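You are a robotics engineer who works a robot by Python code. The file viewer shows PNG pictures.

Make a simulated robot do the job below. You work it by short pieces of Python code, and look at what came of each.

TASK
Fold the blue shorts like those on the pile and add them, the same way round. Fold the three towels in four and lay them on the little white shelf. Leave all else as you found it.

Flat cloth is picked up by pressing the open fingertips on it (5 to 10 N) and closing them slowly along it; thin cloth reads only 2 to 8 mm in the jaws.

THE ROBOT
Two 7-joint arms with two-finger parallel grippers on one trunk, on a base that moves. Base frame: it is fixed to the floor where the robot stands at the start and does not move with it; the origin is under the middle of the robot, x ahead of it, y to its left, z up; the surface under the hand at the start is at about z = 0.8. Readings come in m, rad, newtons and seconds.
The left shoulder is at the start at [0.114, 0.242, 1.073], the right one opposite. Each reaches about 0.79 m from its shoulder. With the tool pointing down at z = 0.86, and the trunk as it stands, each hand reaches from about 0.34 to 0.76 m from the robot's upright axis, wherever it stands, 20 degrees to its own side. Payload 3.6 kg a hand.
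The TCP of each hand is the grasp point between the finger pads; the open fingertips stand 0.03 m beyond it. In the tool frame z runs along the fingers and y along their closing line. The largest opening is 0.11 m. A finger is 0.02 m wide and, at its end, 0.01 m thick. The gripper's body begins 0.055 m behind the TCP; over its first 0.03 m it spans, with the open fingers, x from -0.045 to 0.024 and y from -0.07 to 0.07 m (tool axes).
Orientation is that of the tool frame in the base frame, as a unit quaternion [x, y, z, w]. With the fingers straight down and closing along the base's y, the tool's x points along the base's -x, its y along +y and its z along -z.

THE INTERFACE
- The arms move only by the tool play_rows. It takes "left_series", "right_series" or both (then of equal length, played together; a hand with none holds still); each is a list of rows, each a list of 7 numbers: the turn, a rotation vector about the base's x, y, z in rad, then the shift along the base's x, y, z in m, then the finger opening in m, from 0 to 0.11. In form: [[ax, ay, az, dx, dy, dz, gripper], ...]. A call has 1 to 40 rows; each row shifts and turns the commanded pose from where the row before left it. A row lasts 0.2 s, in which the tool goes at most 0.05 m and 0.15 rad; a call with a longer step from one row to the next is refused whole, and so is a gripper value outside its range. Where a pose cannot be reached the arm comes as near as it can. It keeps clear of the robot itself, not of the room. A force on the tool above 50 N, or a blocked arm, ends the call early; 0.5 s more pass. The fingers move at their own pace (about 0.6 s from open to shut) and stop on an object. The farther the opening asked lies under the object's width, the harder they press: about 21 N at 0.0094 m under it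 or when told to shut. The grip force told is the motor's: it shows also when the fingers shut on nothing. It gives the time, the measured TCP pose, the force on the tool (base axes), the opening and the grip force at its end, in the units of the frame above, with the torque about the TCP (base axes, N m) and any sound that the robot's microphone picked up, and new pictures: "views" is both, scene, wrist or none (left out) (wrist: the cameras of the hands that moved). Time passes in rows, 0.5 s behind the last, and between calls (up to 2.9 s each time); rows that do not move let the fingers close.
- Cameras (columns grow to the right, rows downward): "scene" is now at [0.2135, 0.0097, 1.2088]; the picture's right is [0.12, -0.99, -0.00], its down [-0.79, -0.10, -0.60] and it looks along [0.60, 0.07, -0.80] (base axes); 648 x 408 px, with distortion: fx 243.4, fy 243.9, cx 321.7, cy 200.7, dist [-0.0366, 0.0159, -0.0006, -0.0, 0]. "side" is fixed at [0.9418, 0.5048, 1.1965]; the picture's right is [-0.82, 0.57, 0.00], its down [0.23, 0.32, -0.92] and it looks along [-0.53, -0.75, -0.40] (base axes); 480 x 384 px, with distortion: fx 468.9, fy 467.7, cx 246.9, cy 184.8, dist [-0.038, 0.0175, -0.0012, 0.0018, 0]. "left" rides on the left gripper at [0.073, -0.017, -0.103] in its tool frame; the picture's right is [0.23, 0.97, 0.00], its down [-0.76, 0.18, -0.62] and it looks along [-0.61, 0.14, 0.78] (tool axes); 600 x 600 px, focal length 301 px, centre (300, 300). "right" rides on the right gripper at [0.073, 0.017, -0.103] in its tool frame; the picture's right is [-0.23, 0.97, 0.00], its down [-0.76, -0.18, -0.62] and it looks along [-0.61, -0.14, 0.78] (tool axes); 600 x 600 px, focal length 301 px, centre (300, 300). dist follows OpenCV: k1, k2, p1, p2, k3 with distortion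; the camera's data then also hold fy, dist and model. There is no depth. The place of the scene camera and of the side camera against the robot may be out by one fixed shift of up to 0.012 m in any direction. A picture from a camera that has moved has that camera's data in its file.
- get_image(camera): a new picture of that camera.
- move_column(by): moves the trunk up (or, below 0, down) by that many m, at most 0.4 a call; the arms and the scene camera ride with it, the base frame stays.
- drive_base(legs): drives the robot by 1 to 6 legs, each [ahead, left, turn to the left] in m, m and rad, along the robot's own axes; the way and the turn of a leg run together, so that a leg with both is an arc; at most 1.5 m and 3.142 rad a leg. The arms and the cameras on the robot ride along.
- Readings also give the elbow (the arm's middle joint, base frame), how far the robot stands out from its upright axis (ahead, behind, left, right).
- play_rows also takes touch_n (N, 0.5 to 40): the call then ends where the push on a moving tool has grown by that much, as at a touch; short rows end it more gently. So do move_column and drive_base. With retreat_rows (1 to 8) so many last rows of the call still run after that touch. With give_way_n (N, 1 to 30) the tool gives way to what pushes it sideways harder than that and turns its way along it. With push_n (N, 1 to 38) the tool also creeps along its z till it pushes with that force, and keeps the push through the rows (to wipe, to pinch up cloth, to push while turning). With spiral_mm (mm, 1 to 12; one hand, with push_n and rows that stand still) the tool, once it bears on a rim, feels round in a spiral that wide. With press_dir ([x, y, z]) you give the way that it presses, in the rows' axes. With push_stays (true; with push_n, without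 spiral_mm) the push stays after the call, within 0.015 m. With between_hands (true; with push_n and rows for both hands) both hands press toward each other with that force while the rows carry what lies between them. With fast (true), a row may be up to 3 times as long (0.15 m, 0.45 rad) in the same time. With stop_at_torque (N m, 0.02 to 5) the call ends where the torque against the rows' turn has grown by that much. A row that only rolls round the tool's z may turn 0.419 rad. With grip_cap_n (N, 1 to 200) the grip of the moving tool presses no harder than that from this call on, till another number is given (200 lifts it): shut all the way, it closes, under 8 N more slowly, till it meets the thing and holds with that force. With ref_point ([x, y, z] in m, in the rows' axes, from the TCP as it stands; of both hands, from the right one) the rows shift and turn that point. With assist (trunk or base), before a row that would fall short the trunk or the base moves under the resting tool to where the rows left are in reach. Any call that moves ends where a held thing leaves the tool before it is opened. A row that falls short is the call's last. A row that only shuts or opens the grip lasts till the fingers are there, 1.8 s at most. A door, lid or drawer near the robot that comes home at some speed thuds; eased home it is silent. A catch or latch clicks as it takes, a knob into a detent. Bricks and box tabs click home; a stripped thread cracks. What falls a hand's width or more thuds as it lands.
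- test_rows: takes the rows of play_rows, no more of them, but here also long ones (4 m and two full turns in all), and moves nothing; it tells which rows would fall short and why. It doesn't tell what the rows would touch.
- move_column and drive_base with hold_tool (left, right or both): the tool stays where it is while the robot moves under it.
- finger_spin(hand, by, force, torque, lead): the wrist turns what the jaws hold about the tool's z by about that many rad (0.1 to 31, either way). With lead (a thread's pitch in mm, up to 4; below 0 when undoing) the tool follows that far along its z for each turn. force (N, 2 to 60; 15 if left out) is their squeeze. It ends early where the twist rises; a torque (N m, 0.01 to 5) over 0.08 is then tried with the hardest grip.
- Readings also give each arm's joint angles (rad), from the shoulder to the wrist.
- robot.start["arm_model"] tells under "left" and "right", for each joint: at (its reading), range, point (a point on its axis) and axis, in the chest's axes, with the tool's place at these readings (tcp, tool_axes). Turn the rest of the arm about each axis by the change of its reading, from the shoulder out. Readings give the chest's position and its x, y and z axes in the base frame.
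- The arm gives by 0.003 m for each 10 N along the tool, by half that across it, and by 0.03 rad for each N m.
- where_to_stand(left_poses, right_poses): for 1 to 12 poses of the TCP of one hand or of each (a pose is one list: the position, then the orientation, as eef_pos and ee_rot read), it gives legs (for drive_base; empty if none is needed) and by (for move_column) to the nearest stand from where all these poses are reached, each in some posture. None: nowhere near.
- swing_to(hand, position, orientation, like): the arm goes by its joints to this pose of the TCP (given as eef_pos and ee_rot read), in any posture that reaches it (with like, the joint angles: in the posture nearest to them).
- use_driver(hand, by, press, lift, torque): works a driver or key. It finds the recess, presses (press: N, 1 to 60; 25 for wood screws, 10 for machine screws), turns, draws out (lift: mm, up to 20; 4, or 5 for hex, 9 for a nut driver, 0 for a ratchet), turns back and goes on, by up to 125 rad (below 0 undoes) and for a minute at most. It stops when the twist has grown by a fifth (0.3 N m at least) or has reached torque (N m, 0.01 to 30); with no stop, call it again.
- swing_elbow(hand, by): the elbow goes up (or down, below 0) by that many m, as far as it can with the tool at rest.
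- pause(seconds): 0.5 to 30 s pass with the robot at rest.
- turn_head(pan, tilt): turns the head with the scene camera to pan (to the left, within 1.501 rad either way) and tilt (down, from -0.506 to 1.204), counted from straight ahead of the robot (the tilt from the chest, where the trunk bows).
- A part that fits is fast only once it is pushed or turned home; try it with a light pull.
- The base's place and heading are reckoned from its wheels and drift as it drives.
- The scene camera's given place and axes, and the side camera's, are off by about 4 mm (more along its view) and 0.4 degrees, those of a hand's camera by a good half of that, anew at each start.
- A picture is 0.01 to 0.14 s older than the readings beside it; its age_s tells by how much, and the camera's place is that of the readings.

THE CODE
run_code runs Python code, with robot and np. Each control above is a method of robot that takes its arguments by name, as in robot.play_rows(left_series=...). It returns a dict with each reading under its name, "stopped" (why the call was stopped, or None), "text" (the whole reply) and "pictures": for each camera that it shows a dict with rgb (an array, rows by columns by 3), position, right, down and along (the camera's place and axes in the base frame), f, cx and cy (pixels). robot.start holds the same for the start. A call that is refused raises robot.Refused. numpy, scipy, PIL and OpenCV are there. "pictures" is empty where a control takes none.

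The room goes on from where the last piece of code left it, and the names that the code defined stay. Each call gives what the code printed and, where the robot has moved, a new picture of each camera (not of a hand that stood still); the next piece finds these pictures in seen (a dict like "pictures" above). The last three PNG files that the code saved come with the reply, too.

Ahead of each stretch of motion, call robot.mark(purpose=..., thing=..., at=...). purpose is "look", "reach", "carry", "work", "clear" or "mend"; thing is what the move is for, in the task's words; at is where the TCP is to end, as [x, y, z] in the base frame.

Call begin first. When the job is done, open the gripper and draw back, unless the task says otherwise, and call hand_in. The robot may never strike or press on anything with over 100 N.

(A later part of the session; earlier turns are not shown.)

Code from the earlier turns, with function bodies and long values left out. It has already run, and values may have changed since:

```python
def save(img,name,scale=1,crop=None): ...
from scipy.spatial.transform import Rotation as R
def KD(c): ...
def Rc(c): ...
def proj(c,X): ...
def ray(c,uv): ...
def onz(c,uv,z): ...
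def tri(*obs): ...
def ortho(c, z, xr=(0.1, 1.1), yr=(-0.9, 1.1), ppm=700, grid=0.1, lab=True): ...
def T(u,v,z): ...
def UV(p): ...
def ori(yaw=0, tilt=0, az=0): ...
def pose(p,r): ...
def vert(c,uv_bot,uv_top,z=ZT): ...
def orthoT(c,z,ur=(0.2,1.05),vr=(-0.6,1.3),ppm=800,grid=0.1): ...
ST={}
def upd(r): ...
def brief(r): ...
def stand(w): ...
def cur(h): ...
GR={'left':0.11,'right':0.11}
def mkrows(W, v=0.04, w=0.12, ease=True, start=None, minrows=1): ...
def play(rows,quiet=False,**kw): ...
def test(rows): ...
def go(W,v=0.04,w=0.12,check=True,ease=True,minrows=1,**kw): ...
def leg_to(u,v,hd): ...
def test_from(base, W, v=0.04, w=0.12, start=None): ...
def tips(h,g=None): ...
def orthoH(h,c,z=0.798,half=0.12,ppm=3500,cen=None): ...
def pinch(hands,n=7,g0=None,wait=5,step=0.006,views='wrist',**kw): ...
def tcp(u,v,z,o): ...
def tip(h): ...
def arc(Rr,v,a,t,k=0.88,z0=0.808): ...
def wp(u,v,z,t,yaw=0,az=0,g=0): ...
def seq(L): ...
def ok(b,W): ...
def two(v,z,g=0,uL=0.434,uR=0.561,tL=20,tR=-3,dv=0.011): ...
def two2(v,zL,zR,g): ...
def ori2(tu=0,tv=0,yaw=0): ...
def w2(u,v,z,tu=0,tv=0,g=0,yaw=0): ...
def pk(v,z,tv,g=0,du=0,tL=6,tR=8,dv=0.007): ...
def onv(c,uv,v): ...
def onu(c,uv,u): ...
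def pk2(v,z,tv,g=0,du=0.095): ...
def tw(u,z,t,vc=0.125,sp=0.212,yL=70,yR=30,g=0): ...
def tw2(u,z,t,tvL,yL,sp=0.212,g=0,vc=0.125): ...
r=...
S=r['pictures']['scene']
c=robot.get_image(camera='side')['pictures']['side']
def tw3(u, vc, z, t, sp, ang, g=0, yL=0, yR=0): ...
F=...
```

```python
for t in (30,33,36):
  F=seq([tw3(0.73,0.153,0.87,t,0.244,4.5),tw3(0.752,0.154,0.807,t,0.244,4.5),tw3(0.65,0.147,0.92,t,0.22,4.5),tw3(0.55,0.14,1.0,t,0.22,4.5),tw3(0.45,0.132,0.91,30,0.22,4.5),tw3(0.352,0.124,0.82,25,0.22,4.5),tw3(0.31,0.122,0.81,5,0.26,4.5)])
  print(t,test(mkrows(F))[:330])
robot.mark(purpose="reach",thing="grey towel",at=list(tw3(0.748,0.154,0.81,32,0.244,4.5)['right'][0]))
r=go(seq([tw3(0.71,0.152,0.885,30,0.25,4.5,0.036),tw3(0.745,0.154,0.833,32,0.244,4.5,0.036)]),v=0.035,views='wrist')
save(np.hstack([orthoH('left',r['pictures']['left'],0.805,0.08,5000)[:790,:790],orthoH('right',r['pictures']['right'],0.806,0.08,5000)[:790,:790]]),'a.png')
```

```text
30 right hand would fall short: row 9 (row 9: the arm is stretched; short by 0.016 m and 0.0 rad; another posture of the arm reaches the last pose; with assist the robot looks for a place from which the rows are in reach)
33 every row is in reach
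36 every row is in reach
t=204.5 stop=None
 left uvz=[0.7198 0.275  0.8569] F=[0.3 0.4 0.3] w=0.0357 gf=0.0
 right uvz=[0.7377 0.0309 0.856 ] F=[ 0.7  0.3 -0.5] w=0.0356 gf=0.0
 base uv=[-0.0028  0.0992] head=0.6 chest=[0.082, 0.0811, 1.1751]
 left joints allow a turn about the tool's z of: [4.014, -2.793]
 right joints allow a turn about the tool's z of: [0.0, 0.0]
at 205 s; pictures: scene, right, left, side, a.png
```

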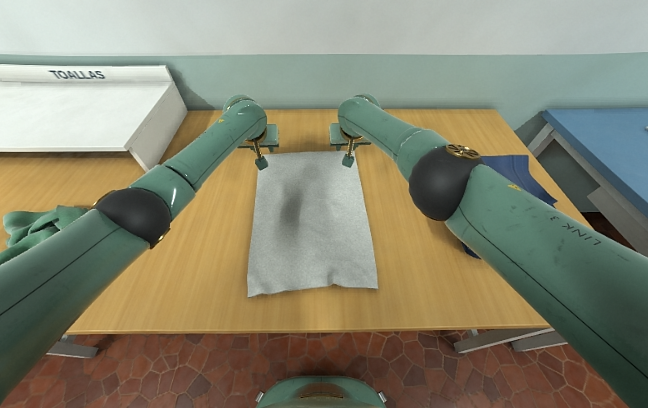

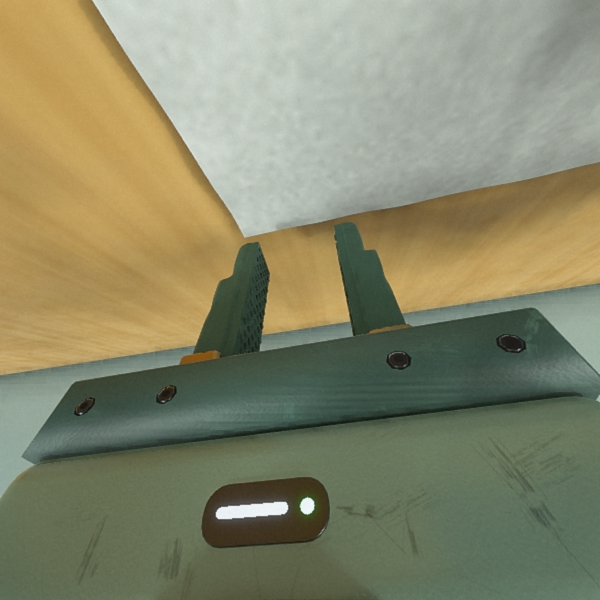

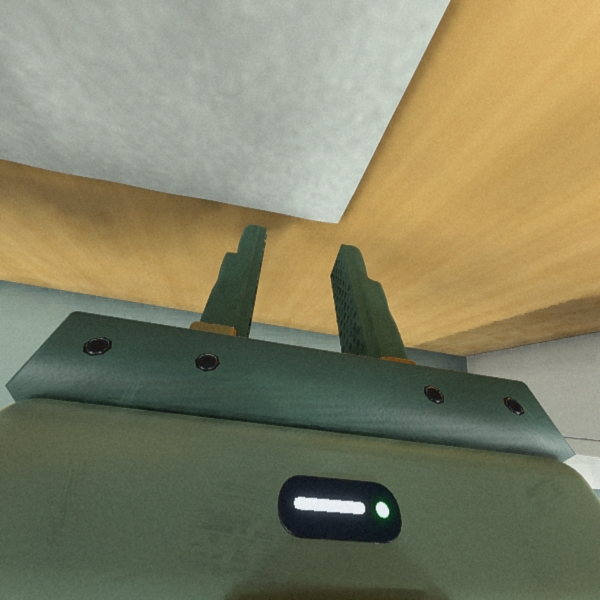

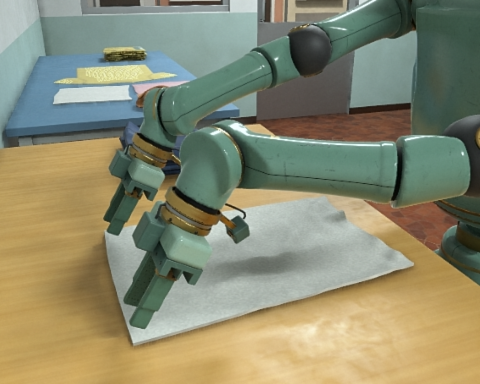

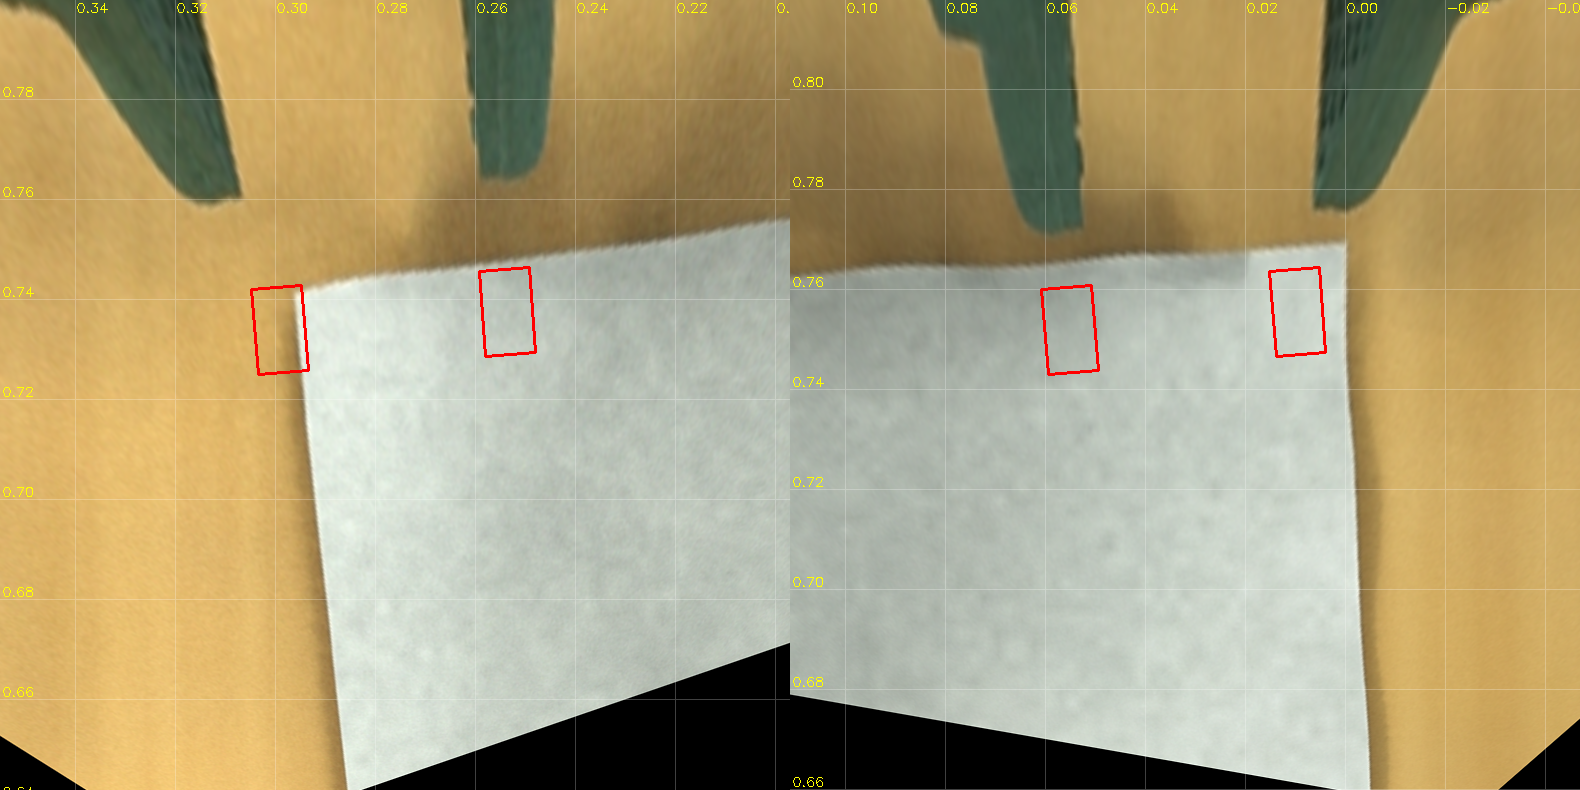

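```python
def pinch2(shift,n=7,wait=3,step=0.006,views='wrist'):
    hands=list(shift); g0=max(GR[h] for h in hands)
    gs=[g0]*wait+list(np.arange(g0-step,0.0125,-step))+[0,0]
    rows={}
    for h in hands:
        prev=g0; o=[]
        for g in gs:
            f=(prev-max(g,0.006))/(g0-0.006); prev=max(g,0.006)
            o.append(np.r_[0,0,0,T(shift[h][0],shift[h][1],0)*f,min(g,GR[h])])
        rows[h]=np.array(o)
    return play(rows,push_n=n,press_dir=[0,0,-1],views=views)
def wy(u,v,z,t,ang,g=0,yaw=0): oo=R.from_euler('z',np.radians(ang))*ori2(t,0,yaw); return (tcp(u,v,z,oo),oo,g)
r=go({'left':[wy(0.731,0.264,0.815,35,4.5,0.036)],'right':[wy(0.752,0.032,0.816,35,4.5,0.036)]},v=0.012,quiet=True)
r=pinch2({'left':(0,-0.012),'right':(0,0.012)})
print(tip('left'),tip('right'))
```

```text
t=207.0 stop=None
 left uvz=[0.7144 0.2576 0.8331] F=[2.2 0.7 6.8] w=0.0241 gf=0.1
 right uvz=[0.7368 0.0346 0.8355] F=[ 0.7 -0.9  7.7] w=0.0234 gf=0.6
 base uv=[-0.0029  0.0993] head=0.6 chest=[0.0805, 0.0817, 1.1755]
 right hand out of reach, approached as far as the arm can: row 5 (row 5: the arm is stretched; short by 0.002 m and 0.0 rad)
 left joints allow a turn about the tool's z of: [4.189, -2.618]
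 right joints allow a turn about the tool's z of: [1.745, -1.571]
[0.7306 0.2588 0.8103] [0.753  0.036  0.8127]
at 207 s; pictures: scene, right, left, side
```

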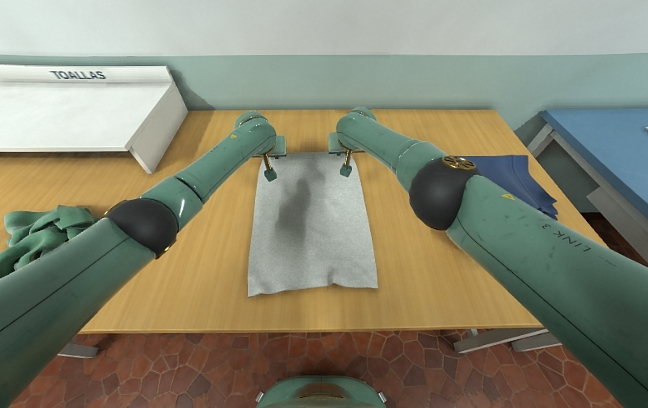

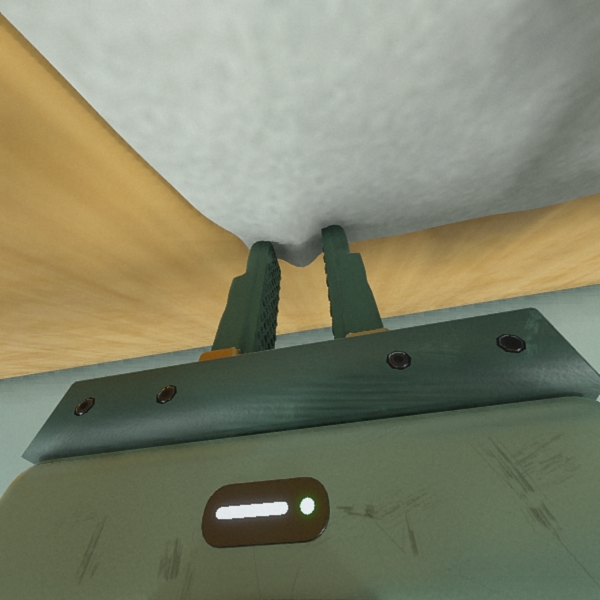

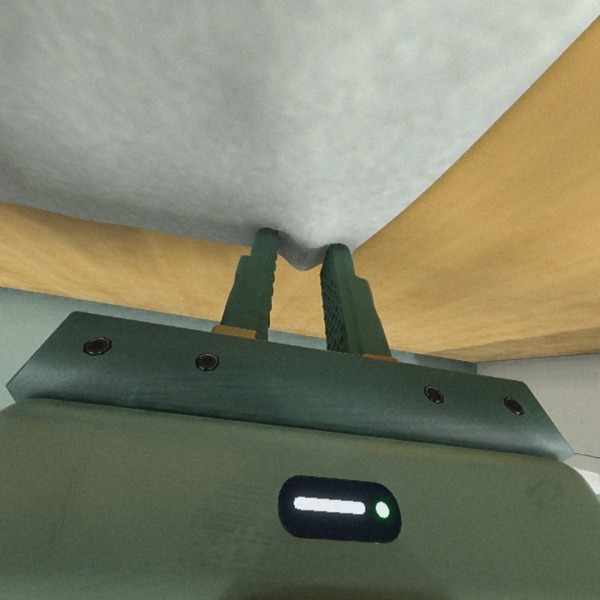

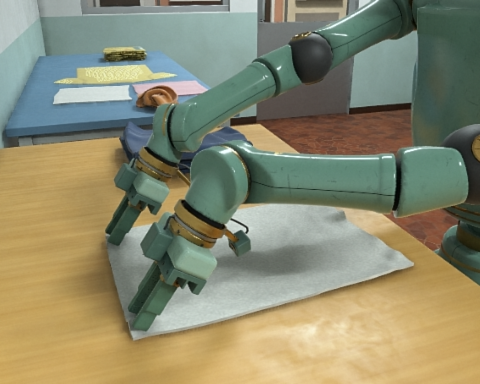

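```python
GR['left']=GR['right']=0.024
r=pinch2({'left':(0,-0.010),'right':(-0.003,0.0)},wait=0)
print(tip('left'),tip('right'))
```

```text
t=208.2 stop=None
 left uvz=[0.7146 0.2474 0.8333] F=[0.2 0.8 6.8] w=0.0041 gf=20.9
 right uvz=[0.7331 0.0362 0.8358] F=[2.9 1.6 6.1] w=0.0043 gf=21.1
 base uv=[-0.0029  0.0993] head=0.6 chest=[0.0806, 0.0817, 1.1755]
 left joints allow a turn about the tool's z of: [4.189, -2.618]
 right joints allow a turn about the tool's z of: [2.094, -3.84]
[0.7308 0.2485 0.8105] [0.7494 0.0376 0.8131]
at 208 s; pictures: scene, right, left, side
```

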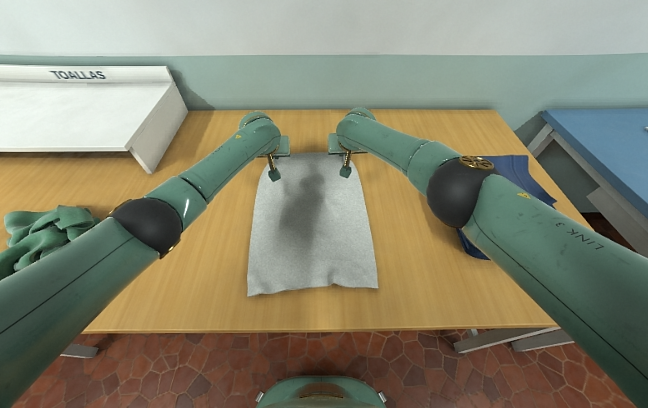

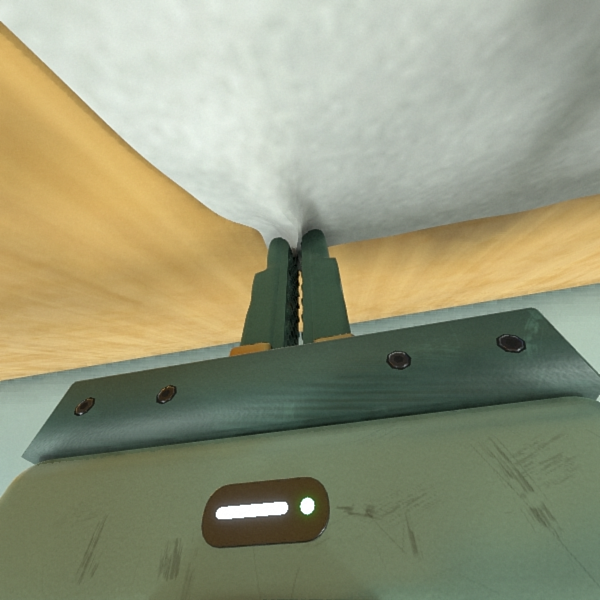

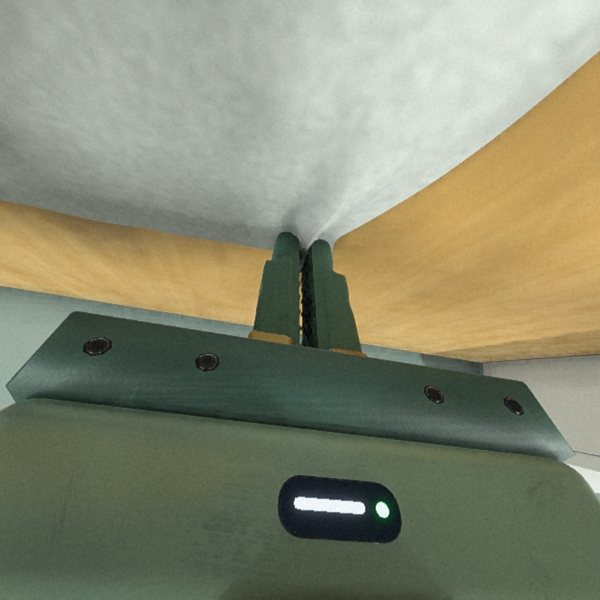

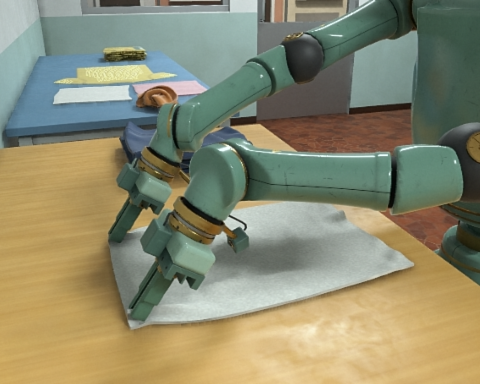

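```python
def foldpath(p0,p1,sp,a0,a1,t0,t1,z0=0.81,zend=0.822,k=0.93):
    p0=np.array(p0);p1=np.array(p1);Rr=np.linalg.norm(p1-p0)/2; L=[]
    for s,hh in [(0.04,0.16),(0.25,0.58),(0.5,k),(0.75,0.55),(0.93,0.19),(1.0,None)]:
        p=p0+(p1-p0)*s; z=zend if hh is None else z0+hh*Rr
        L.append(tw3(p[0],p[1],z,t0+(t1-t0)*s,sp,a0+(a1-a0)*s))
    return seq(L)
F=foldpath((0.74,0.143),(0.338,0.115),0.212,5,5,35,26)
print(test(mkrows(F,0.025)))
robot.mark(purpose="work",thing="grey towel",at=list(F['right'][-1][0]))
r=go(F,v=0.025,views='both')
S=r['pictures']['scene']; c=robot.get_image(camera='side')['pictures']['side']
save(c['rgb'],'a.png',4,(130,120,480,384))
save(orthoT(S,0.806,(0.25,0.7),(-0.15,0.45),2000,0.05),'b.png')
```

```text
every row is in reach
t=213.1 stop=None
 left uvz=[0.3162 0.2196 0.8457] F=[ 1.2 -3.1  4.9] w=0.0041 gf=20.8
 right uvz=[0.3349 0.0075 0.845 ] F=[2.9 3.3 3.3] w=0.0043 gf=21.1
 base uv=[-0.0027  0.0992] head=0.6 chest=[0.0814, 0.0816, 1.176]
 left joints allow a turn about the tool's z of: [6.109, -1.571]
 right joints allow a turn about the tool's z of: [1.745, -5.934]
at 213 s; pictures: scene, right, left, side, a.png, b.png
```

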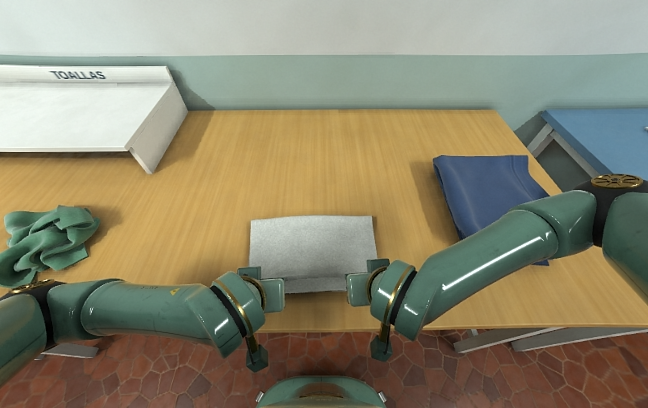

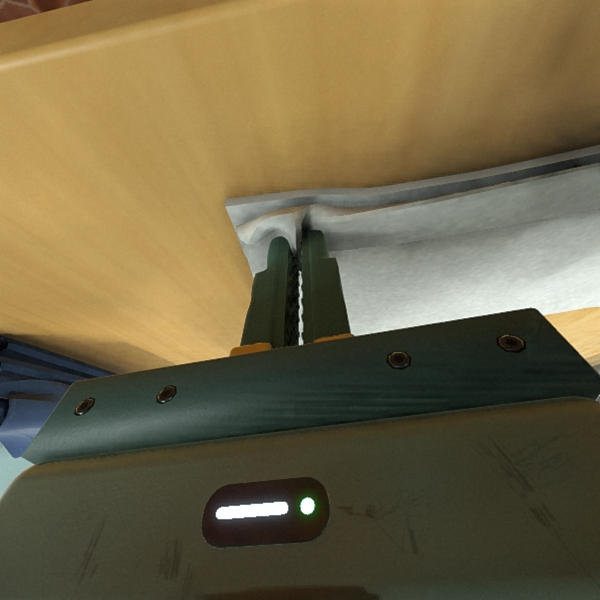

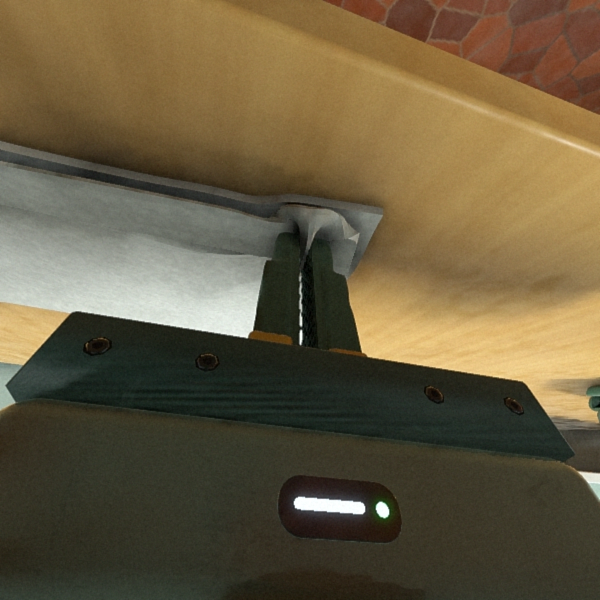

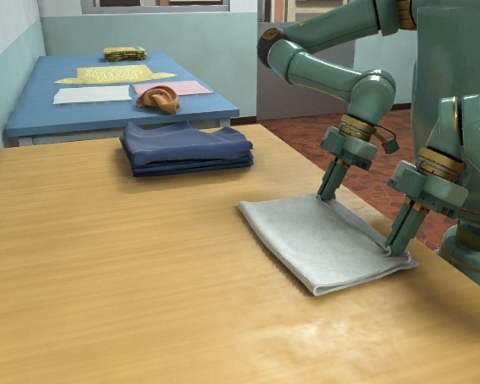

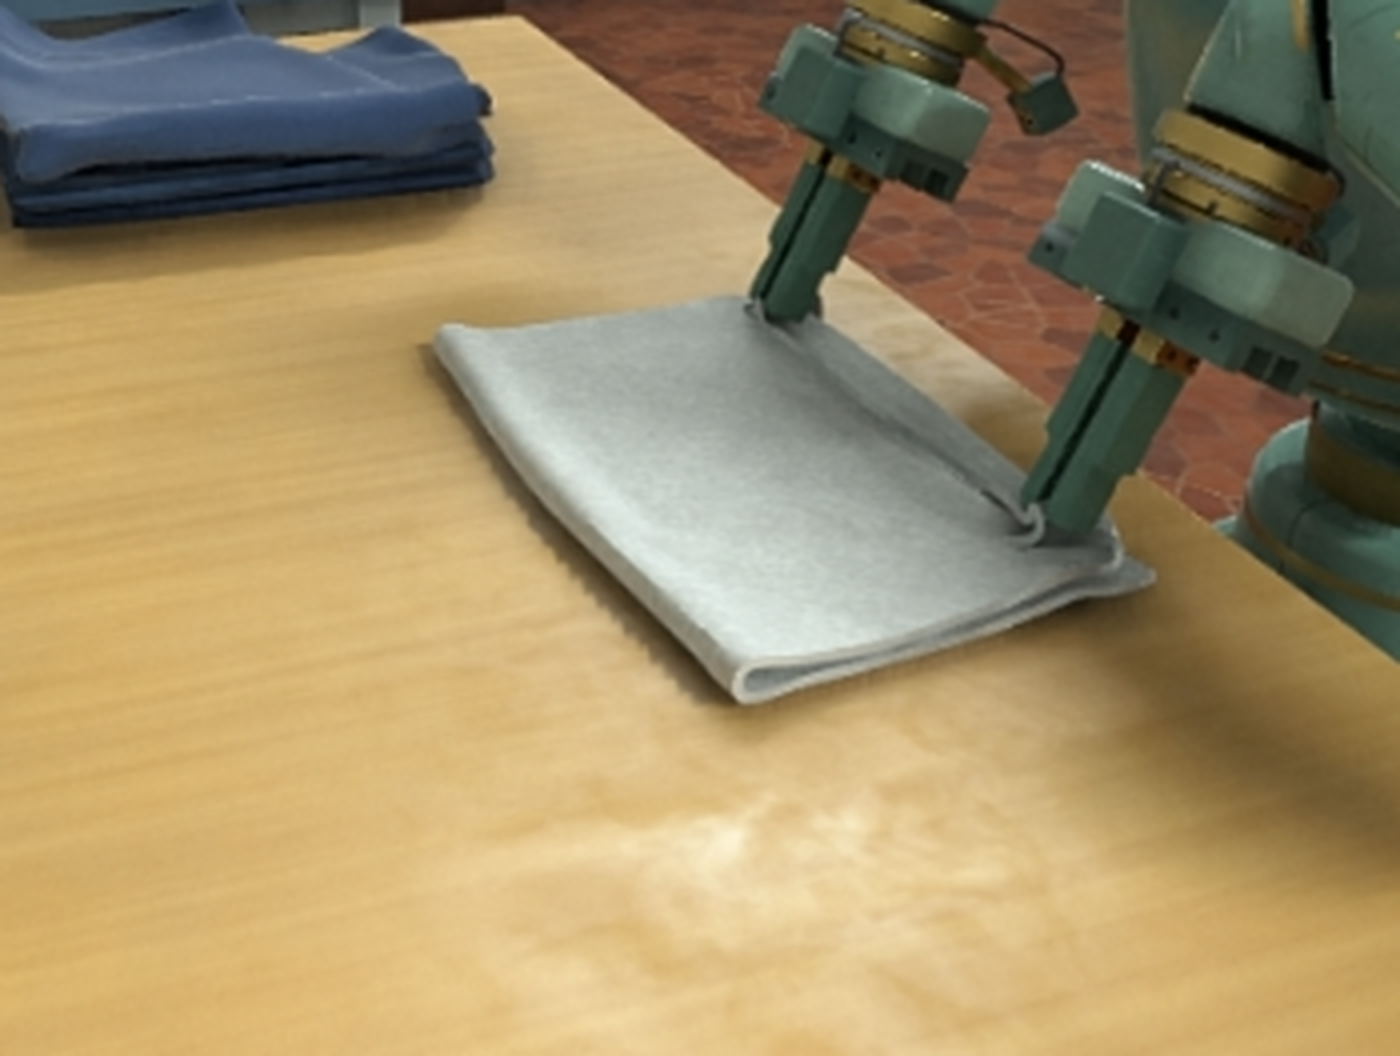

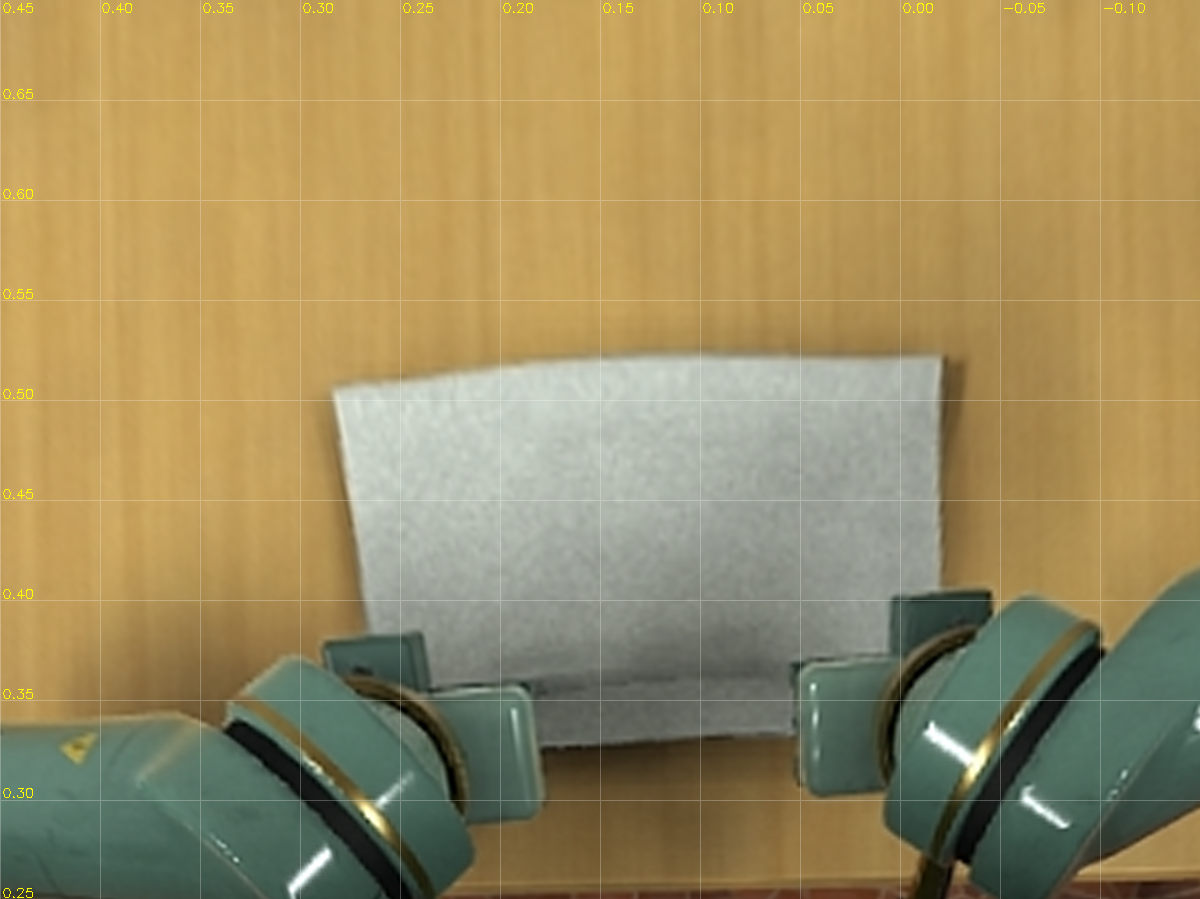

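```python
robot.mark(purpose="mend",thing="grey towel",at=list(tw3(0.37,0.118,0.828,30,0.208,5)['right'][0]))
F=seq([tw3(0.36,0.117,0.86,26,0.208,5),tw3(0.47,0.125,0.94,28,0.208,5),tw3(0.575,0.131,0.972,30,0.208,5),tw3(0.535,0.129,0.962,30,0.208,5),tw3(0.46,0.124,0.90,32,0.208,5),tw3(0.395,0.120,0.847,34,0.208,5),tw3(0.368,0.118,0.829,35,0.208,5)])
print(test(mkrows(F,0.025)))
r=go(F,v=0.025,views='both')
S=r['pictures']['scene']; c=robot.get_image(camera='side')['pictures']['side']
save(c['rgb'],'a.png',4,(130,120,480,384))
save(orthoT(S,0.806,(0.25,0.7),(-0.15,0.45),2000,0.05),'b.png')
```

```text
every row is in reach
t=218.9 stop=None
 left uvz=[0.3432 0.2204 0.8496] F=[0.4 0.1 2.2] w=0.0041 gf=21.1
 right uvz=[0.3605 0.0125 0.8505] F=[0.9 0.6 0.3] w=0.0043 gf=21.0
 base uv=[-0.0029  0.0993] head=0.6 chest=[0.0813, 0.0816, 1.1763]
 left joints allow a turn about the tool's z of: [6.283, -1.92]
 right joints allow a turn about the tool's z of: [1.92, -6.109]
at 219 s; pictures: scene, right, left, side, a.png, b.png
```

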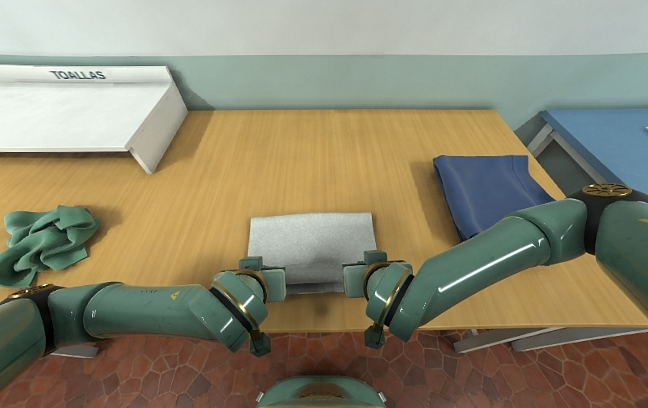

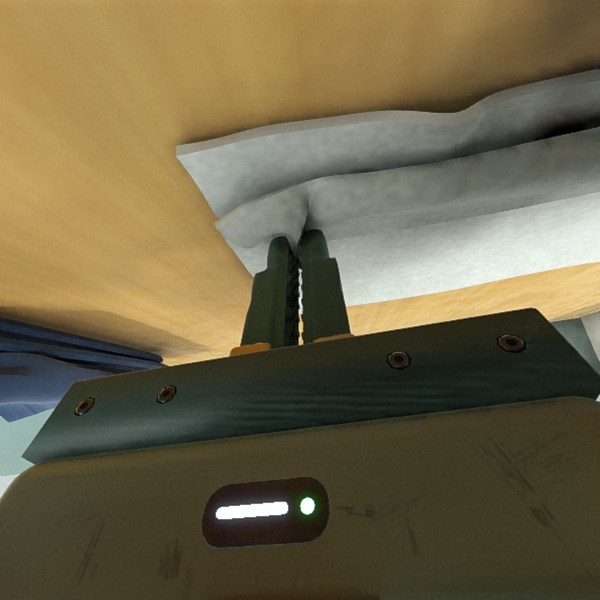

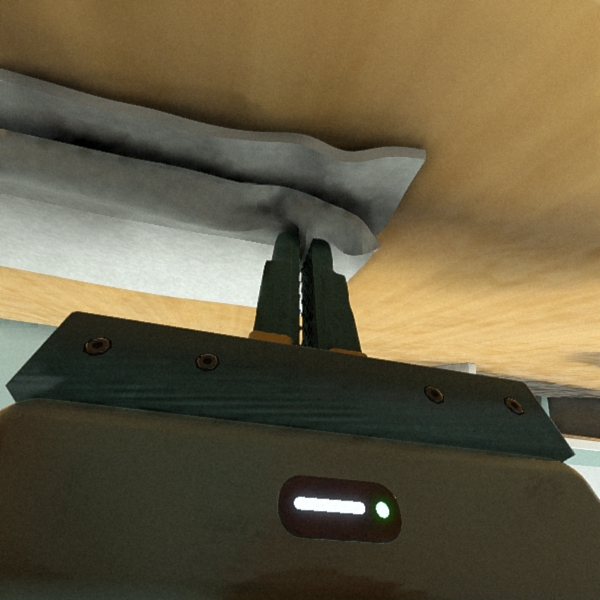

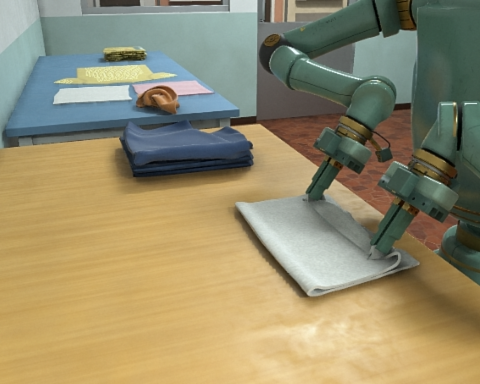

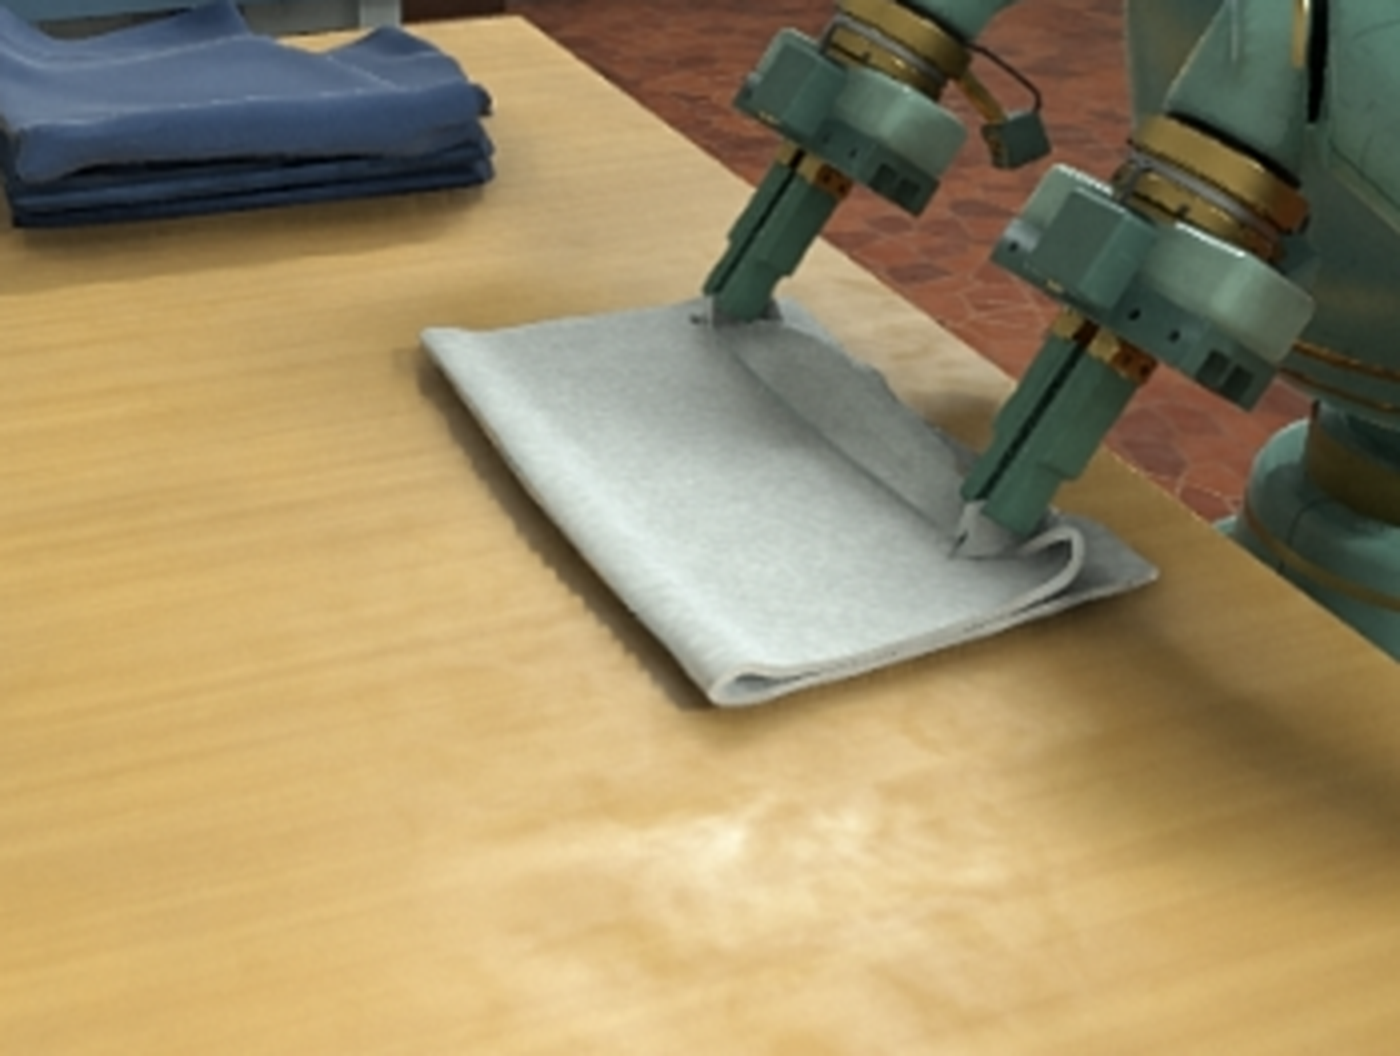

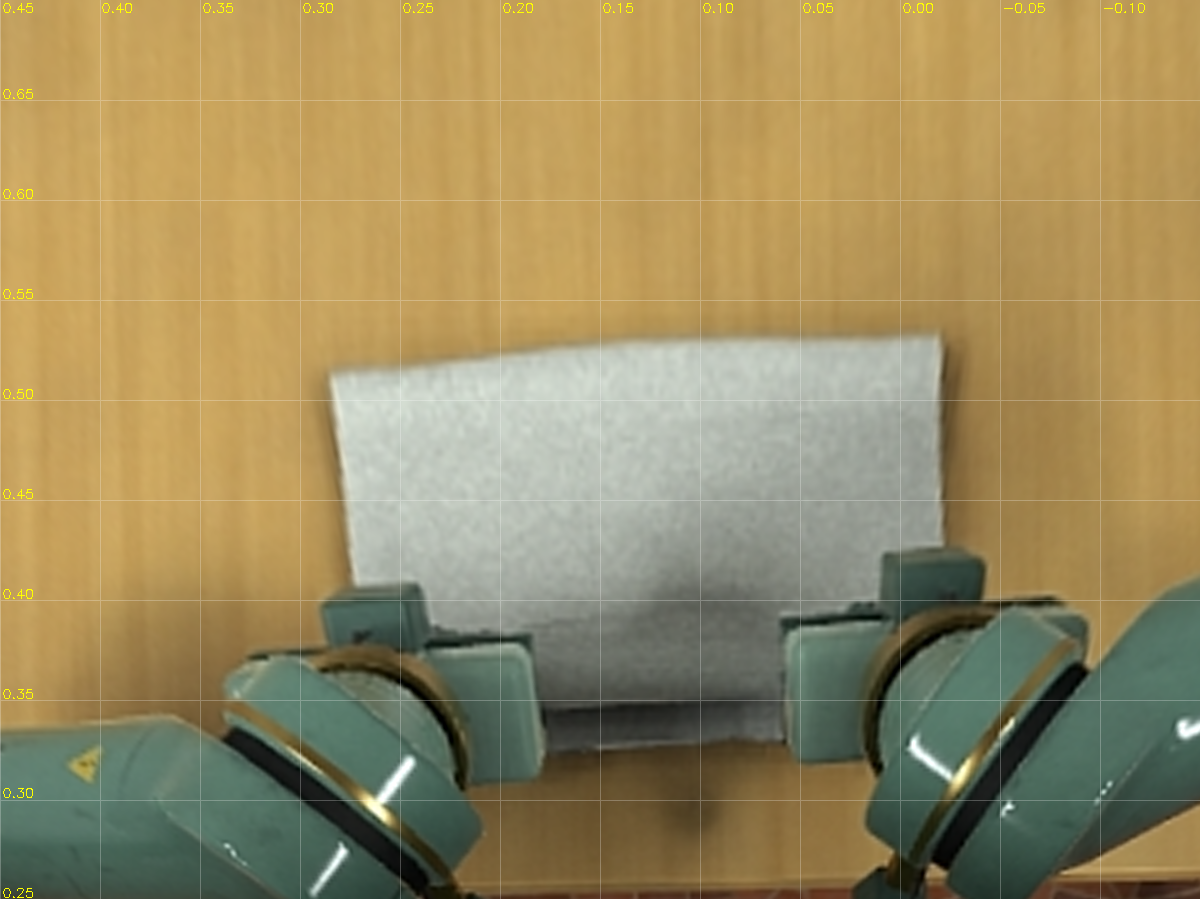

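```python
F=seq([tw3(0.40,0.12,0.875,34,0.208,5),tw3(0.49,0.126,0.95,33,0.208,5),tw3(0.575,0.131,0.968,33,0.208,5),tw3(0.535,0.129,0.945,35,0.208,5),tw3(0.47,0.125,0.89,38,0.208,5),tw3(0.42,0.122,0.848,41,0.208,5),tw3(0.396,0.120,0.833,42,0.208,5)])
robot.mark(purpose="mend",thing="grey towel",at=list(F['right'][-1][0]))
r=go(F,v=0.025,views='both')
S=r['pictures']['scene']; c=robot.get_image(camera='side')['pictures']['side']
save(c['rgb'],'a.png',4,(130,120,480,384))
save(orthoT(S,0.806,(0.25,0.7),(-0.15,0.45),2000,0.05),'b.png')
```

```text
t=223.7 stop=None
 left uvz=[0.3679 0.2219 0.8535] F=[1.  0.4 1.6] w=0.0041 gf=21.1
 right uvz=[0.3864 0.0148 0.8542] F=[ 0.8  0.4 -0.1] w=0.0043 gf=20.9
 base uv=[-0.0029  0.0993] head=0.6 chest=[0.0816, 0.0815, 1.1759]
 left joints allow a turn about the tool's z of: [6.283, -1.92]
 right joints allow a turn about the tool's z of: [2.094, -6.109]
at 224 s; pictures: scene, right, left, side, a.png, b.png
```

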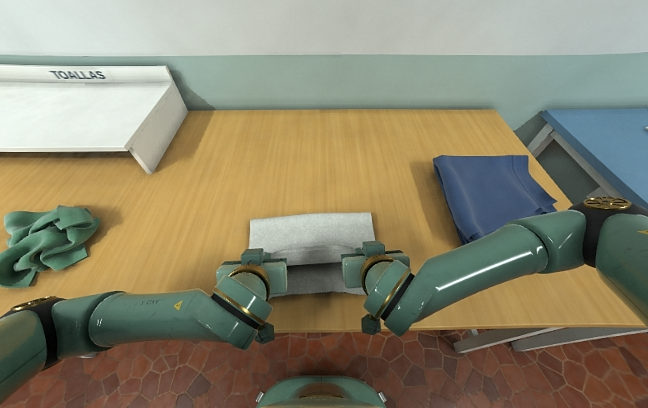

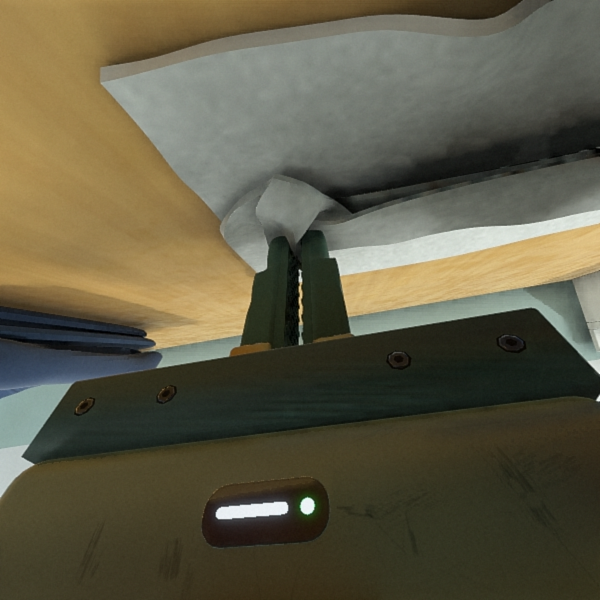

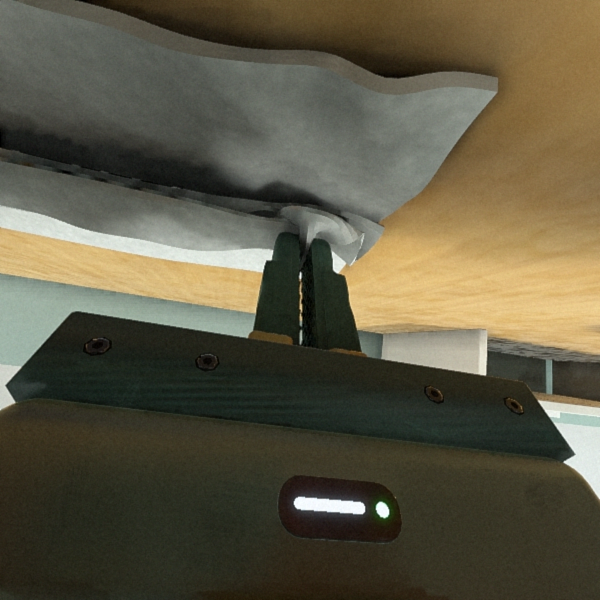

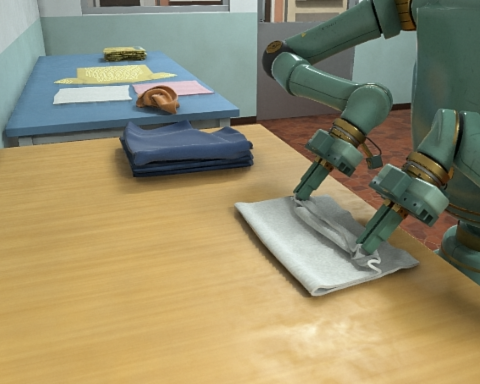

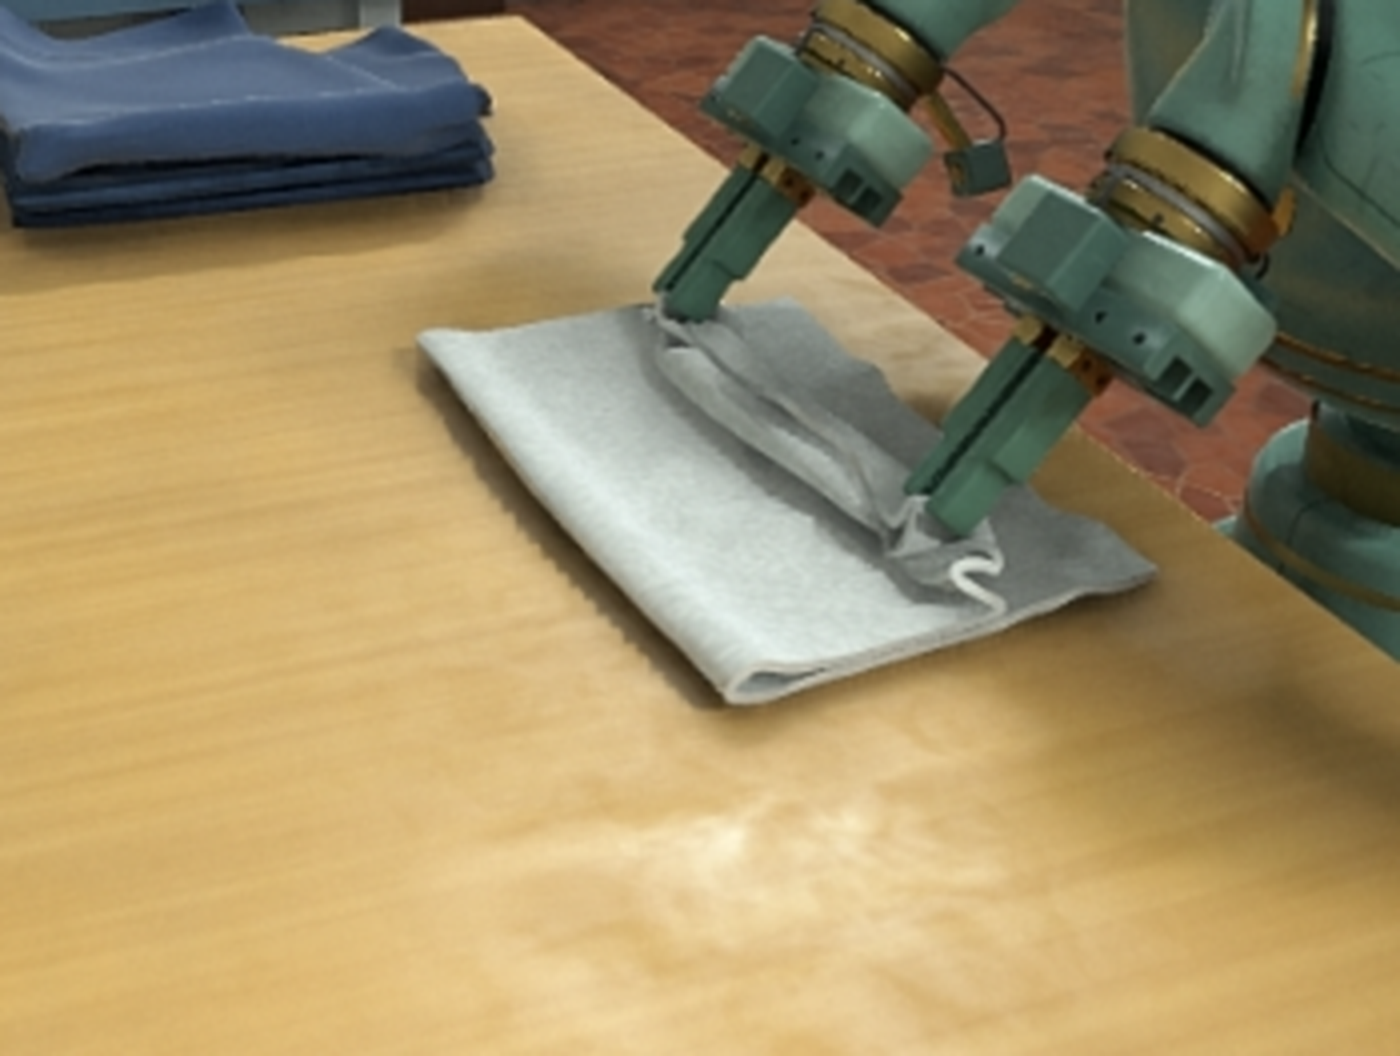

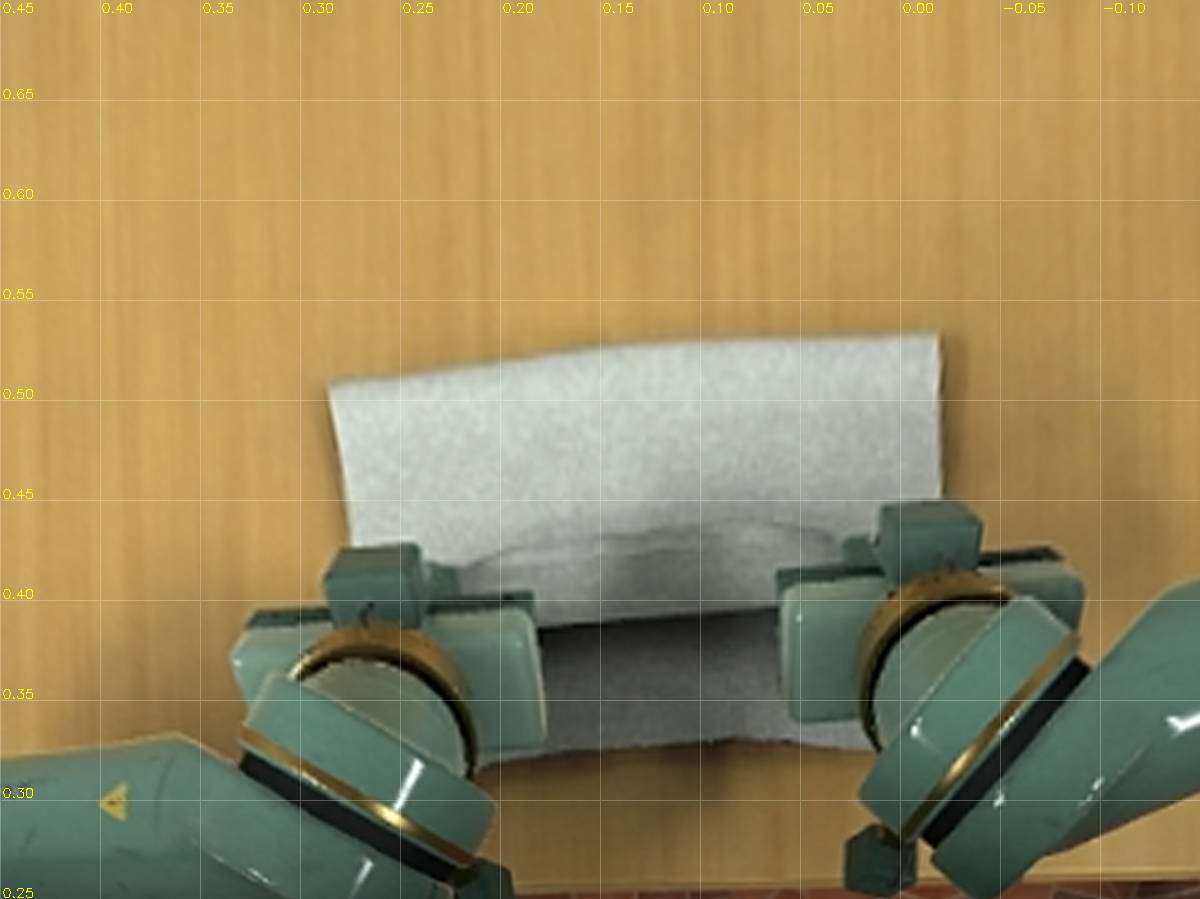

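```python
F=seq([tw3(0.43,0.122,0.885,38,0.208,5),tw3(0.52,0.128,0.965,34,0.208,5),tw3(0.60,0.133,0.945,32,0.208,5),tw3(0.69,0.139,0.87,32,0.208,5),tw3(0.63,0.135,0.895,32,0.208,5),tw3(0.56,0.131,0.91,33,0.208,5),tw3(0.48,0.126,0.87,36,0.208,5),tw3(0.43,0.122,0.845,40,0.208,5),tw3(0.392,0.120,0.833,42,0.208,5)])
robot.mark(purpose="mend",thing="grey towel",at=list(F['right'][-1][0]))
r=go(F,v=0.028,views='both')
S=r['pictures']['scene']; c=robot.get_image(camera='side')['pictures']['side']
save(c['rgb'],'a.png',4,(130,120,480,384))
save(orthoT(S,0.806,(0.25,0.7),(-0.15,0.45),2000,0.05),'b.png')
```

```text
t=229.6 stop=None
 left uvz=[0.3648 0.2218 0.8539] F=[0.6 0.4 0.2] w=0.0041 gf=21.2
 right uvz=[0.3822 0.0144 0.8543] F=[ 1.4  0.2 -0.3] w=0.0043 gf=20.6
 base uv=[-0.0029  0.0993] head=0.6 chest=[0.0817, 0.0816, 1.1757]
 left joints allow a turn about the tool's z of: [6.283, -1.92]
 right joints allow a turn about the tool's z of: [2.094, -6.109]
at 230 s; pictures: scene, right, left, side, a.png, b.png
```

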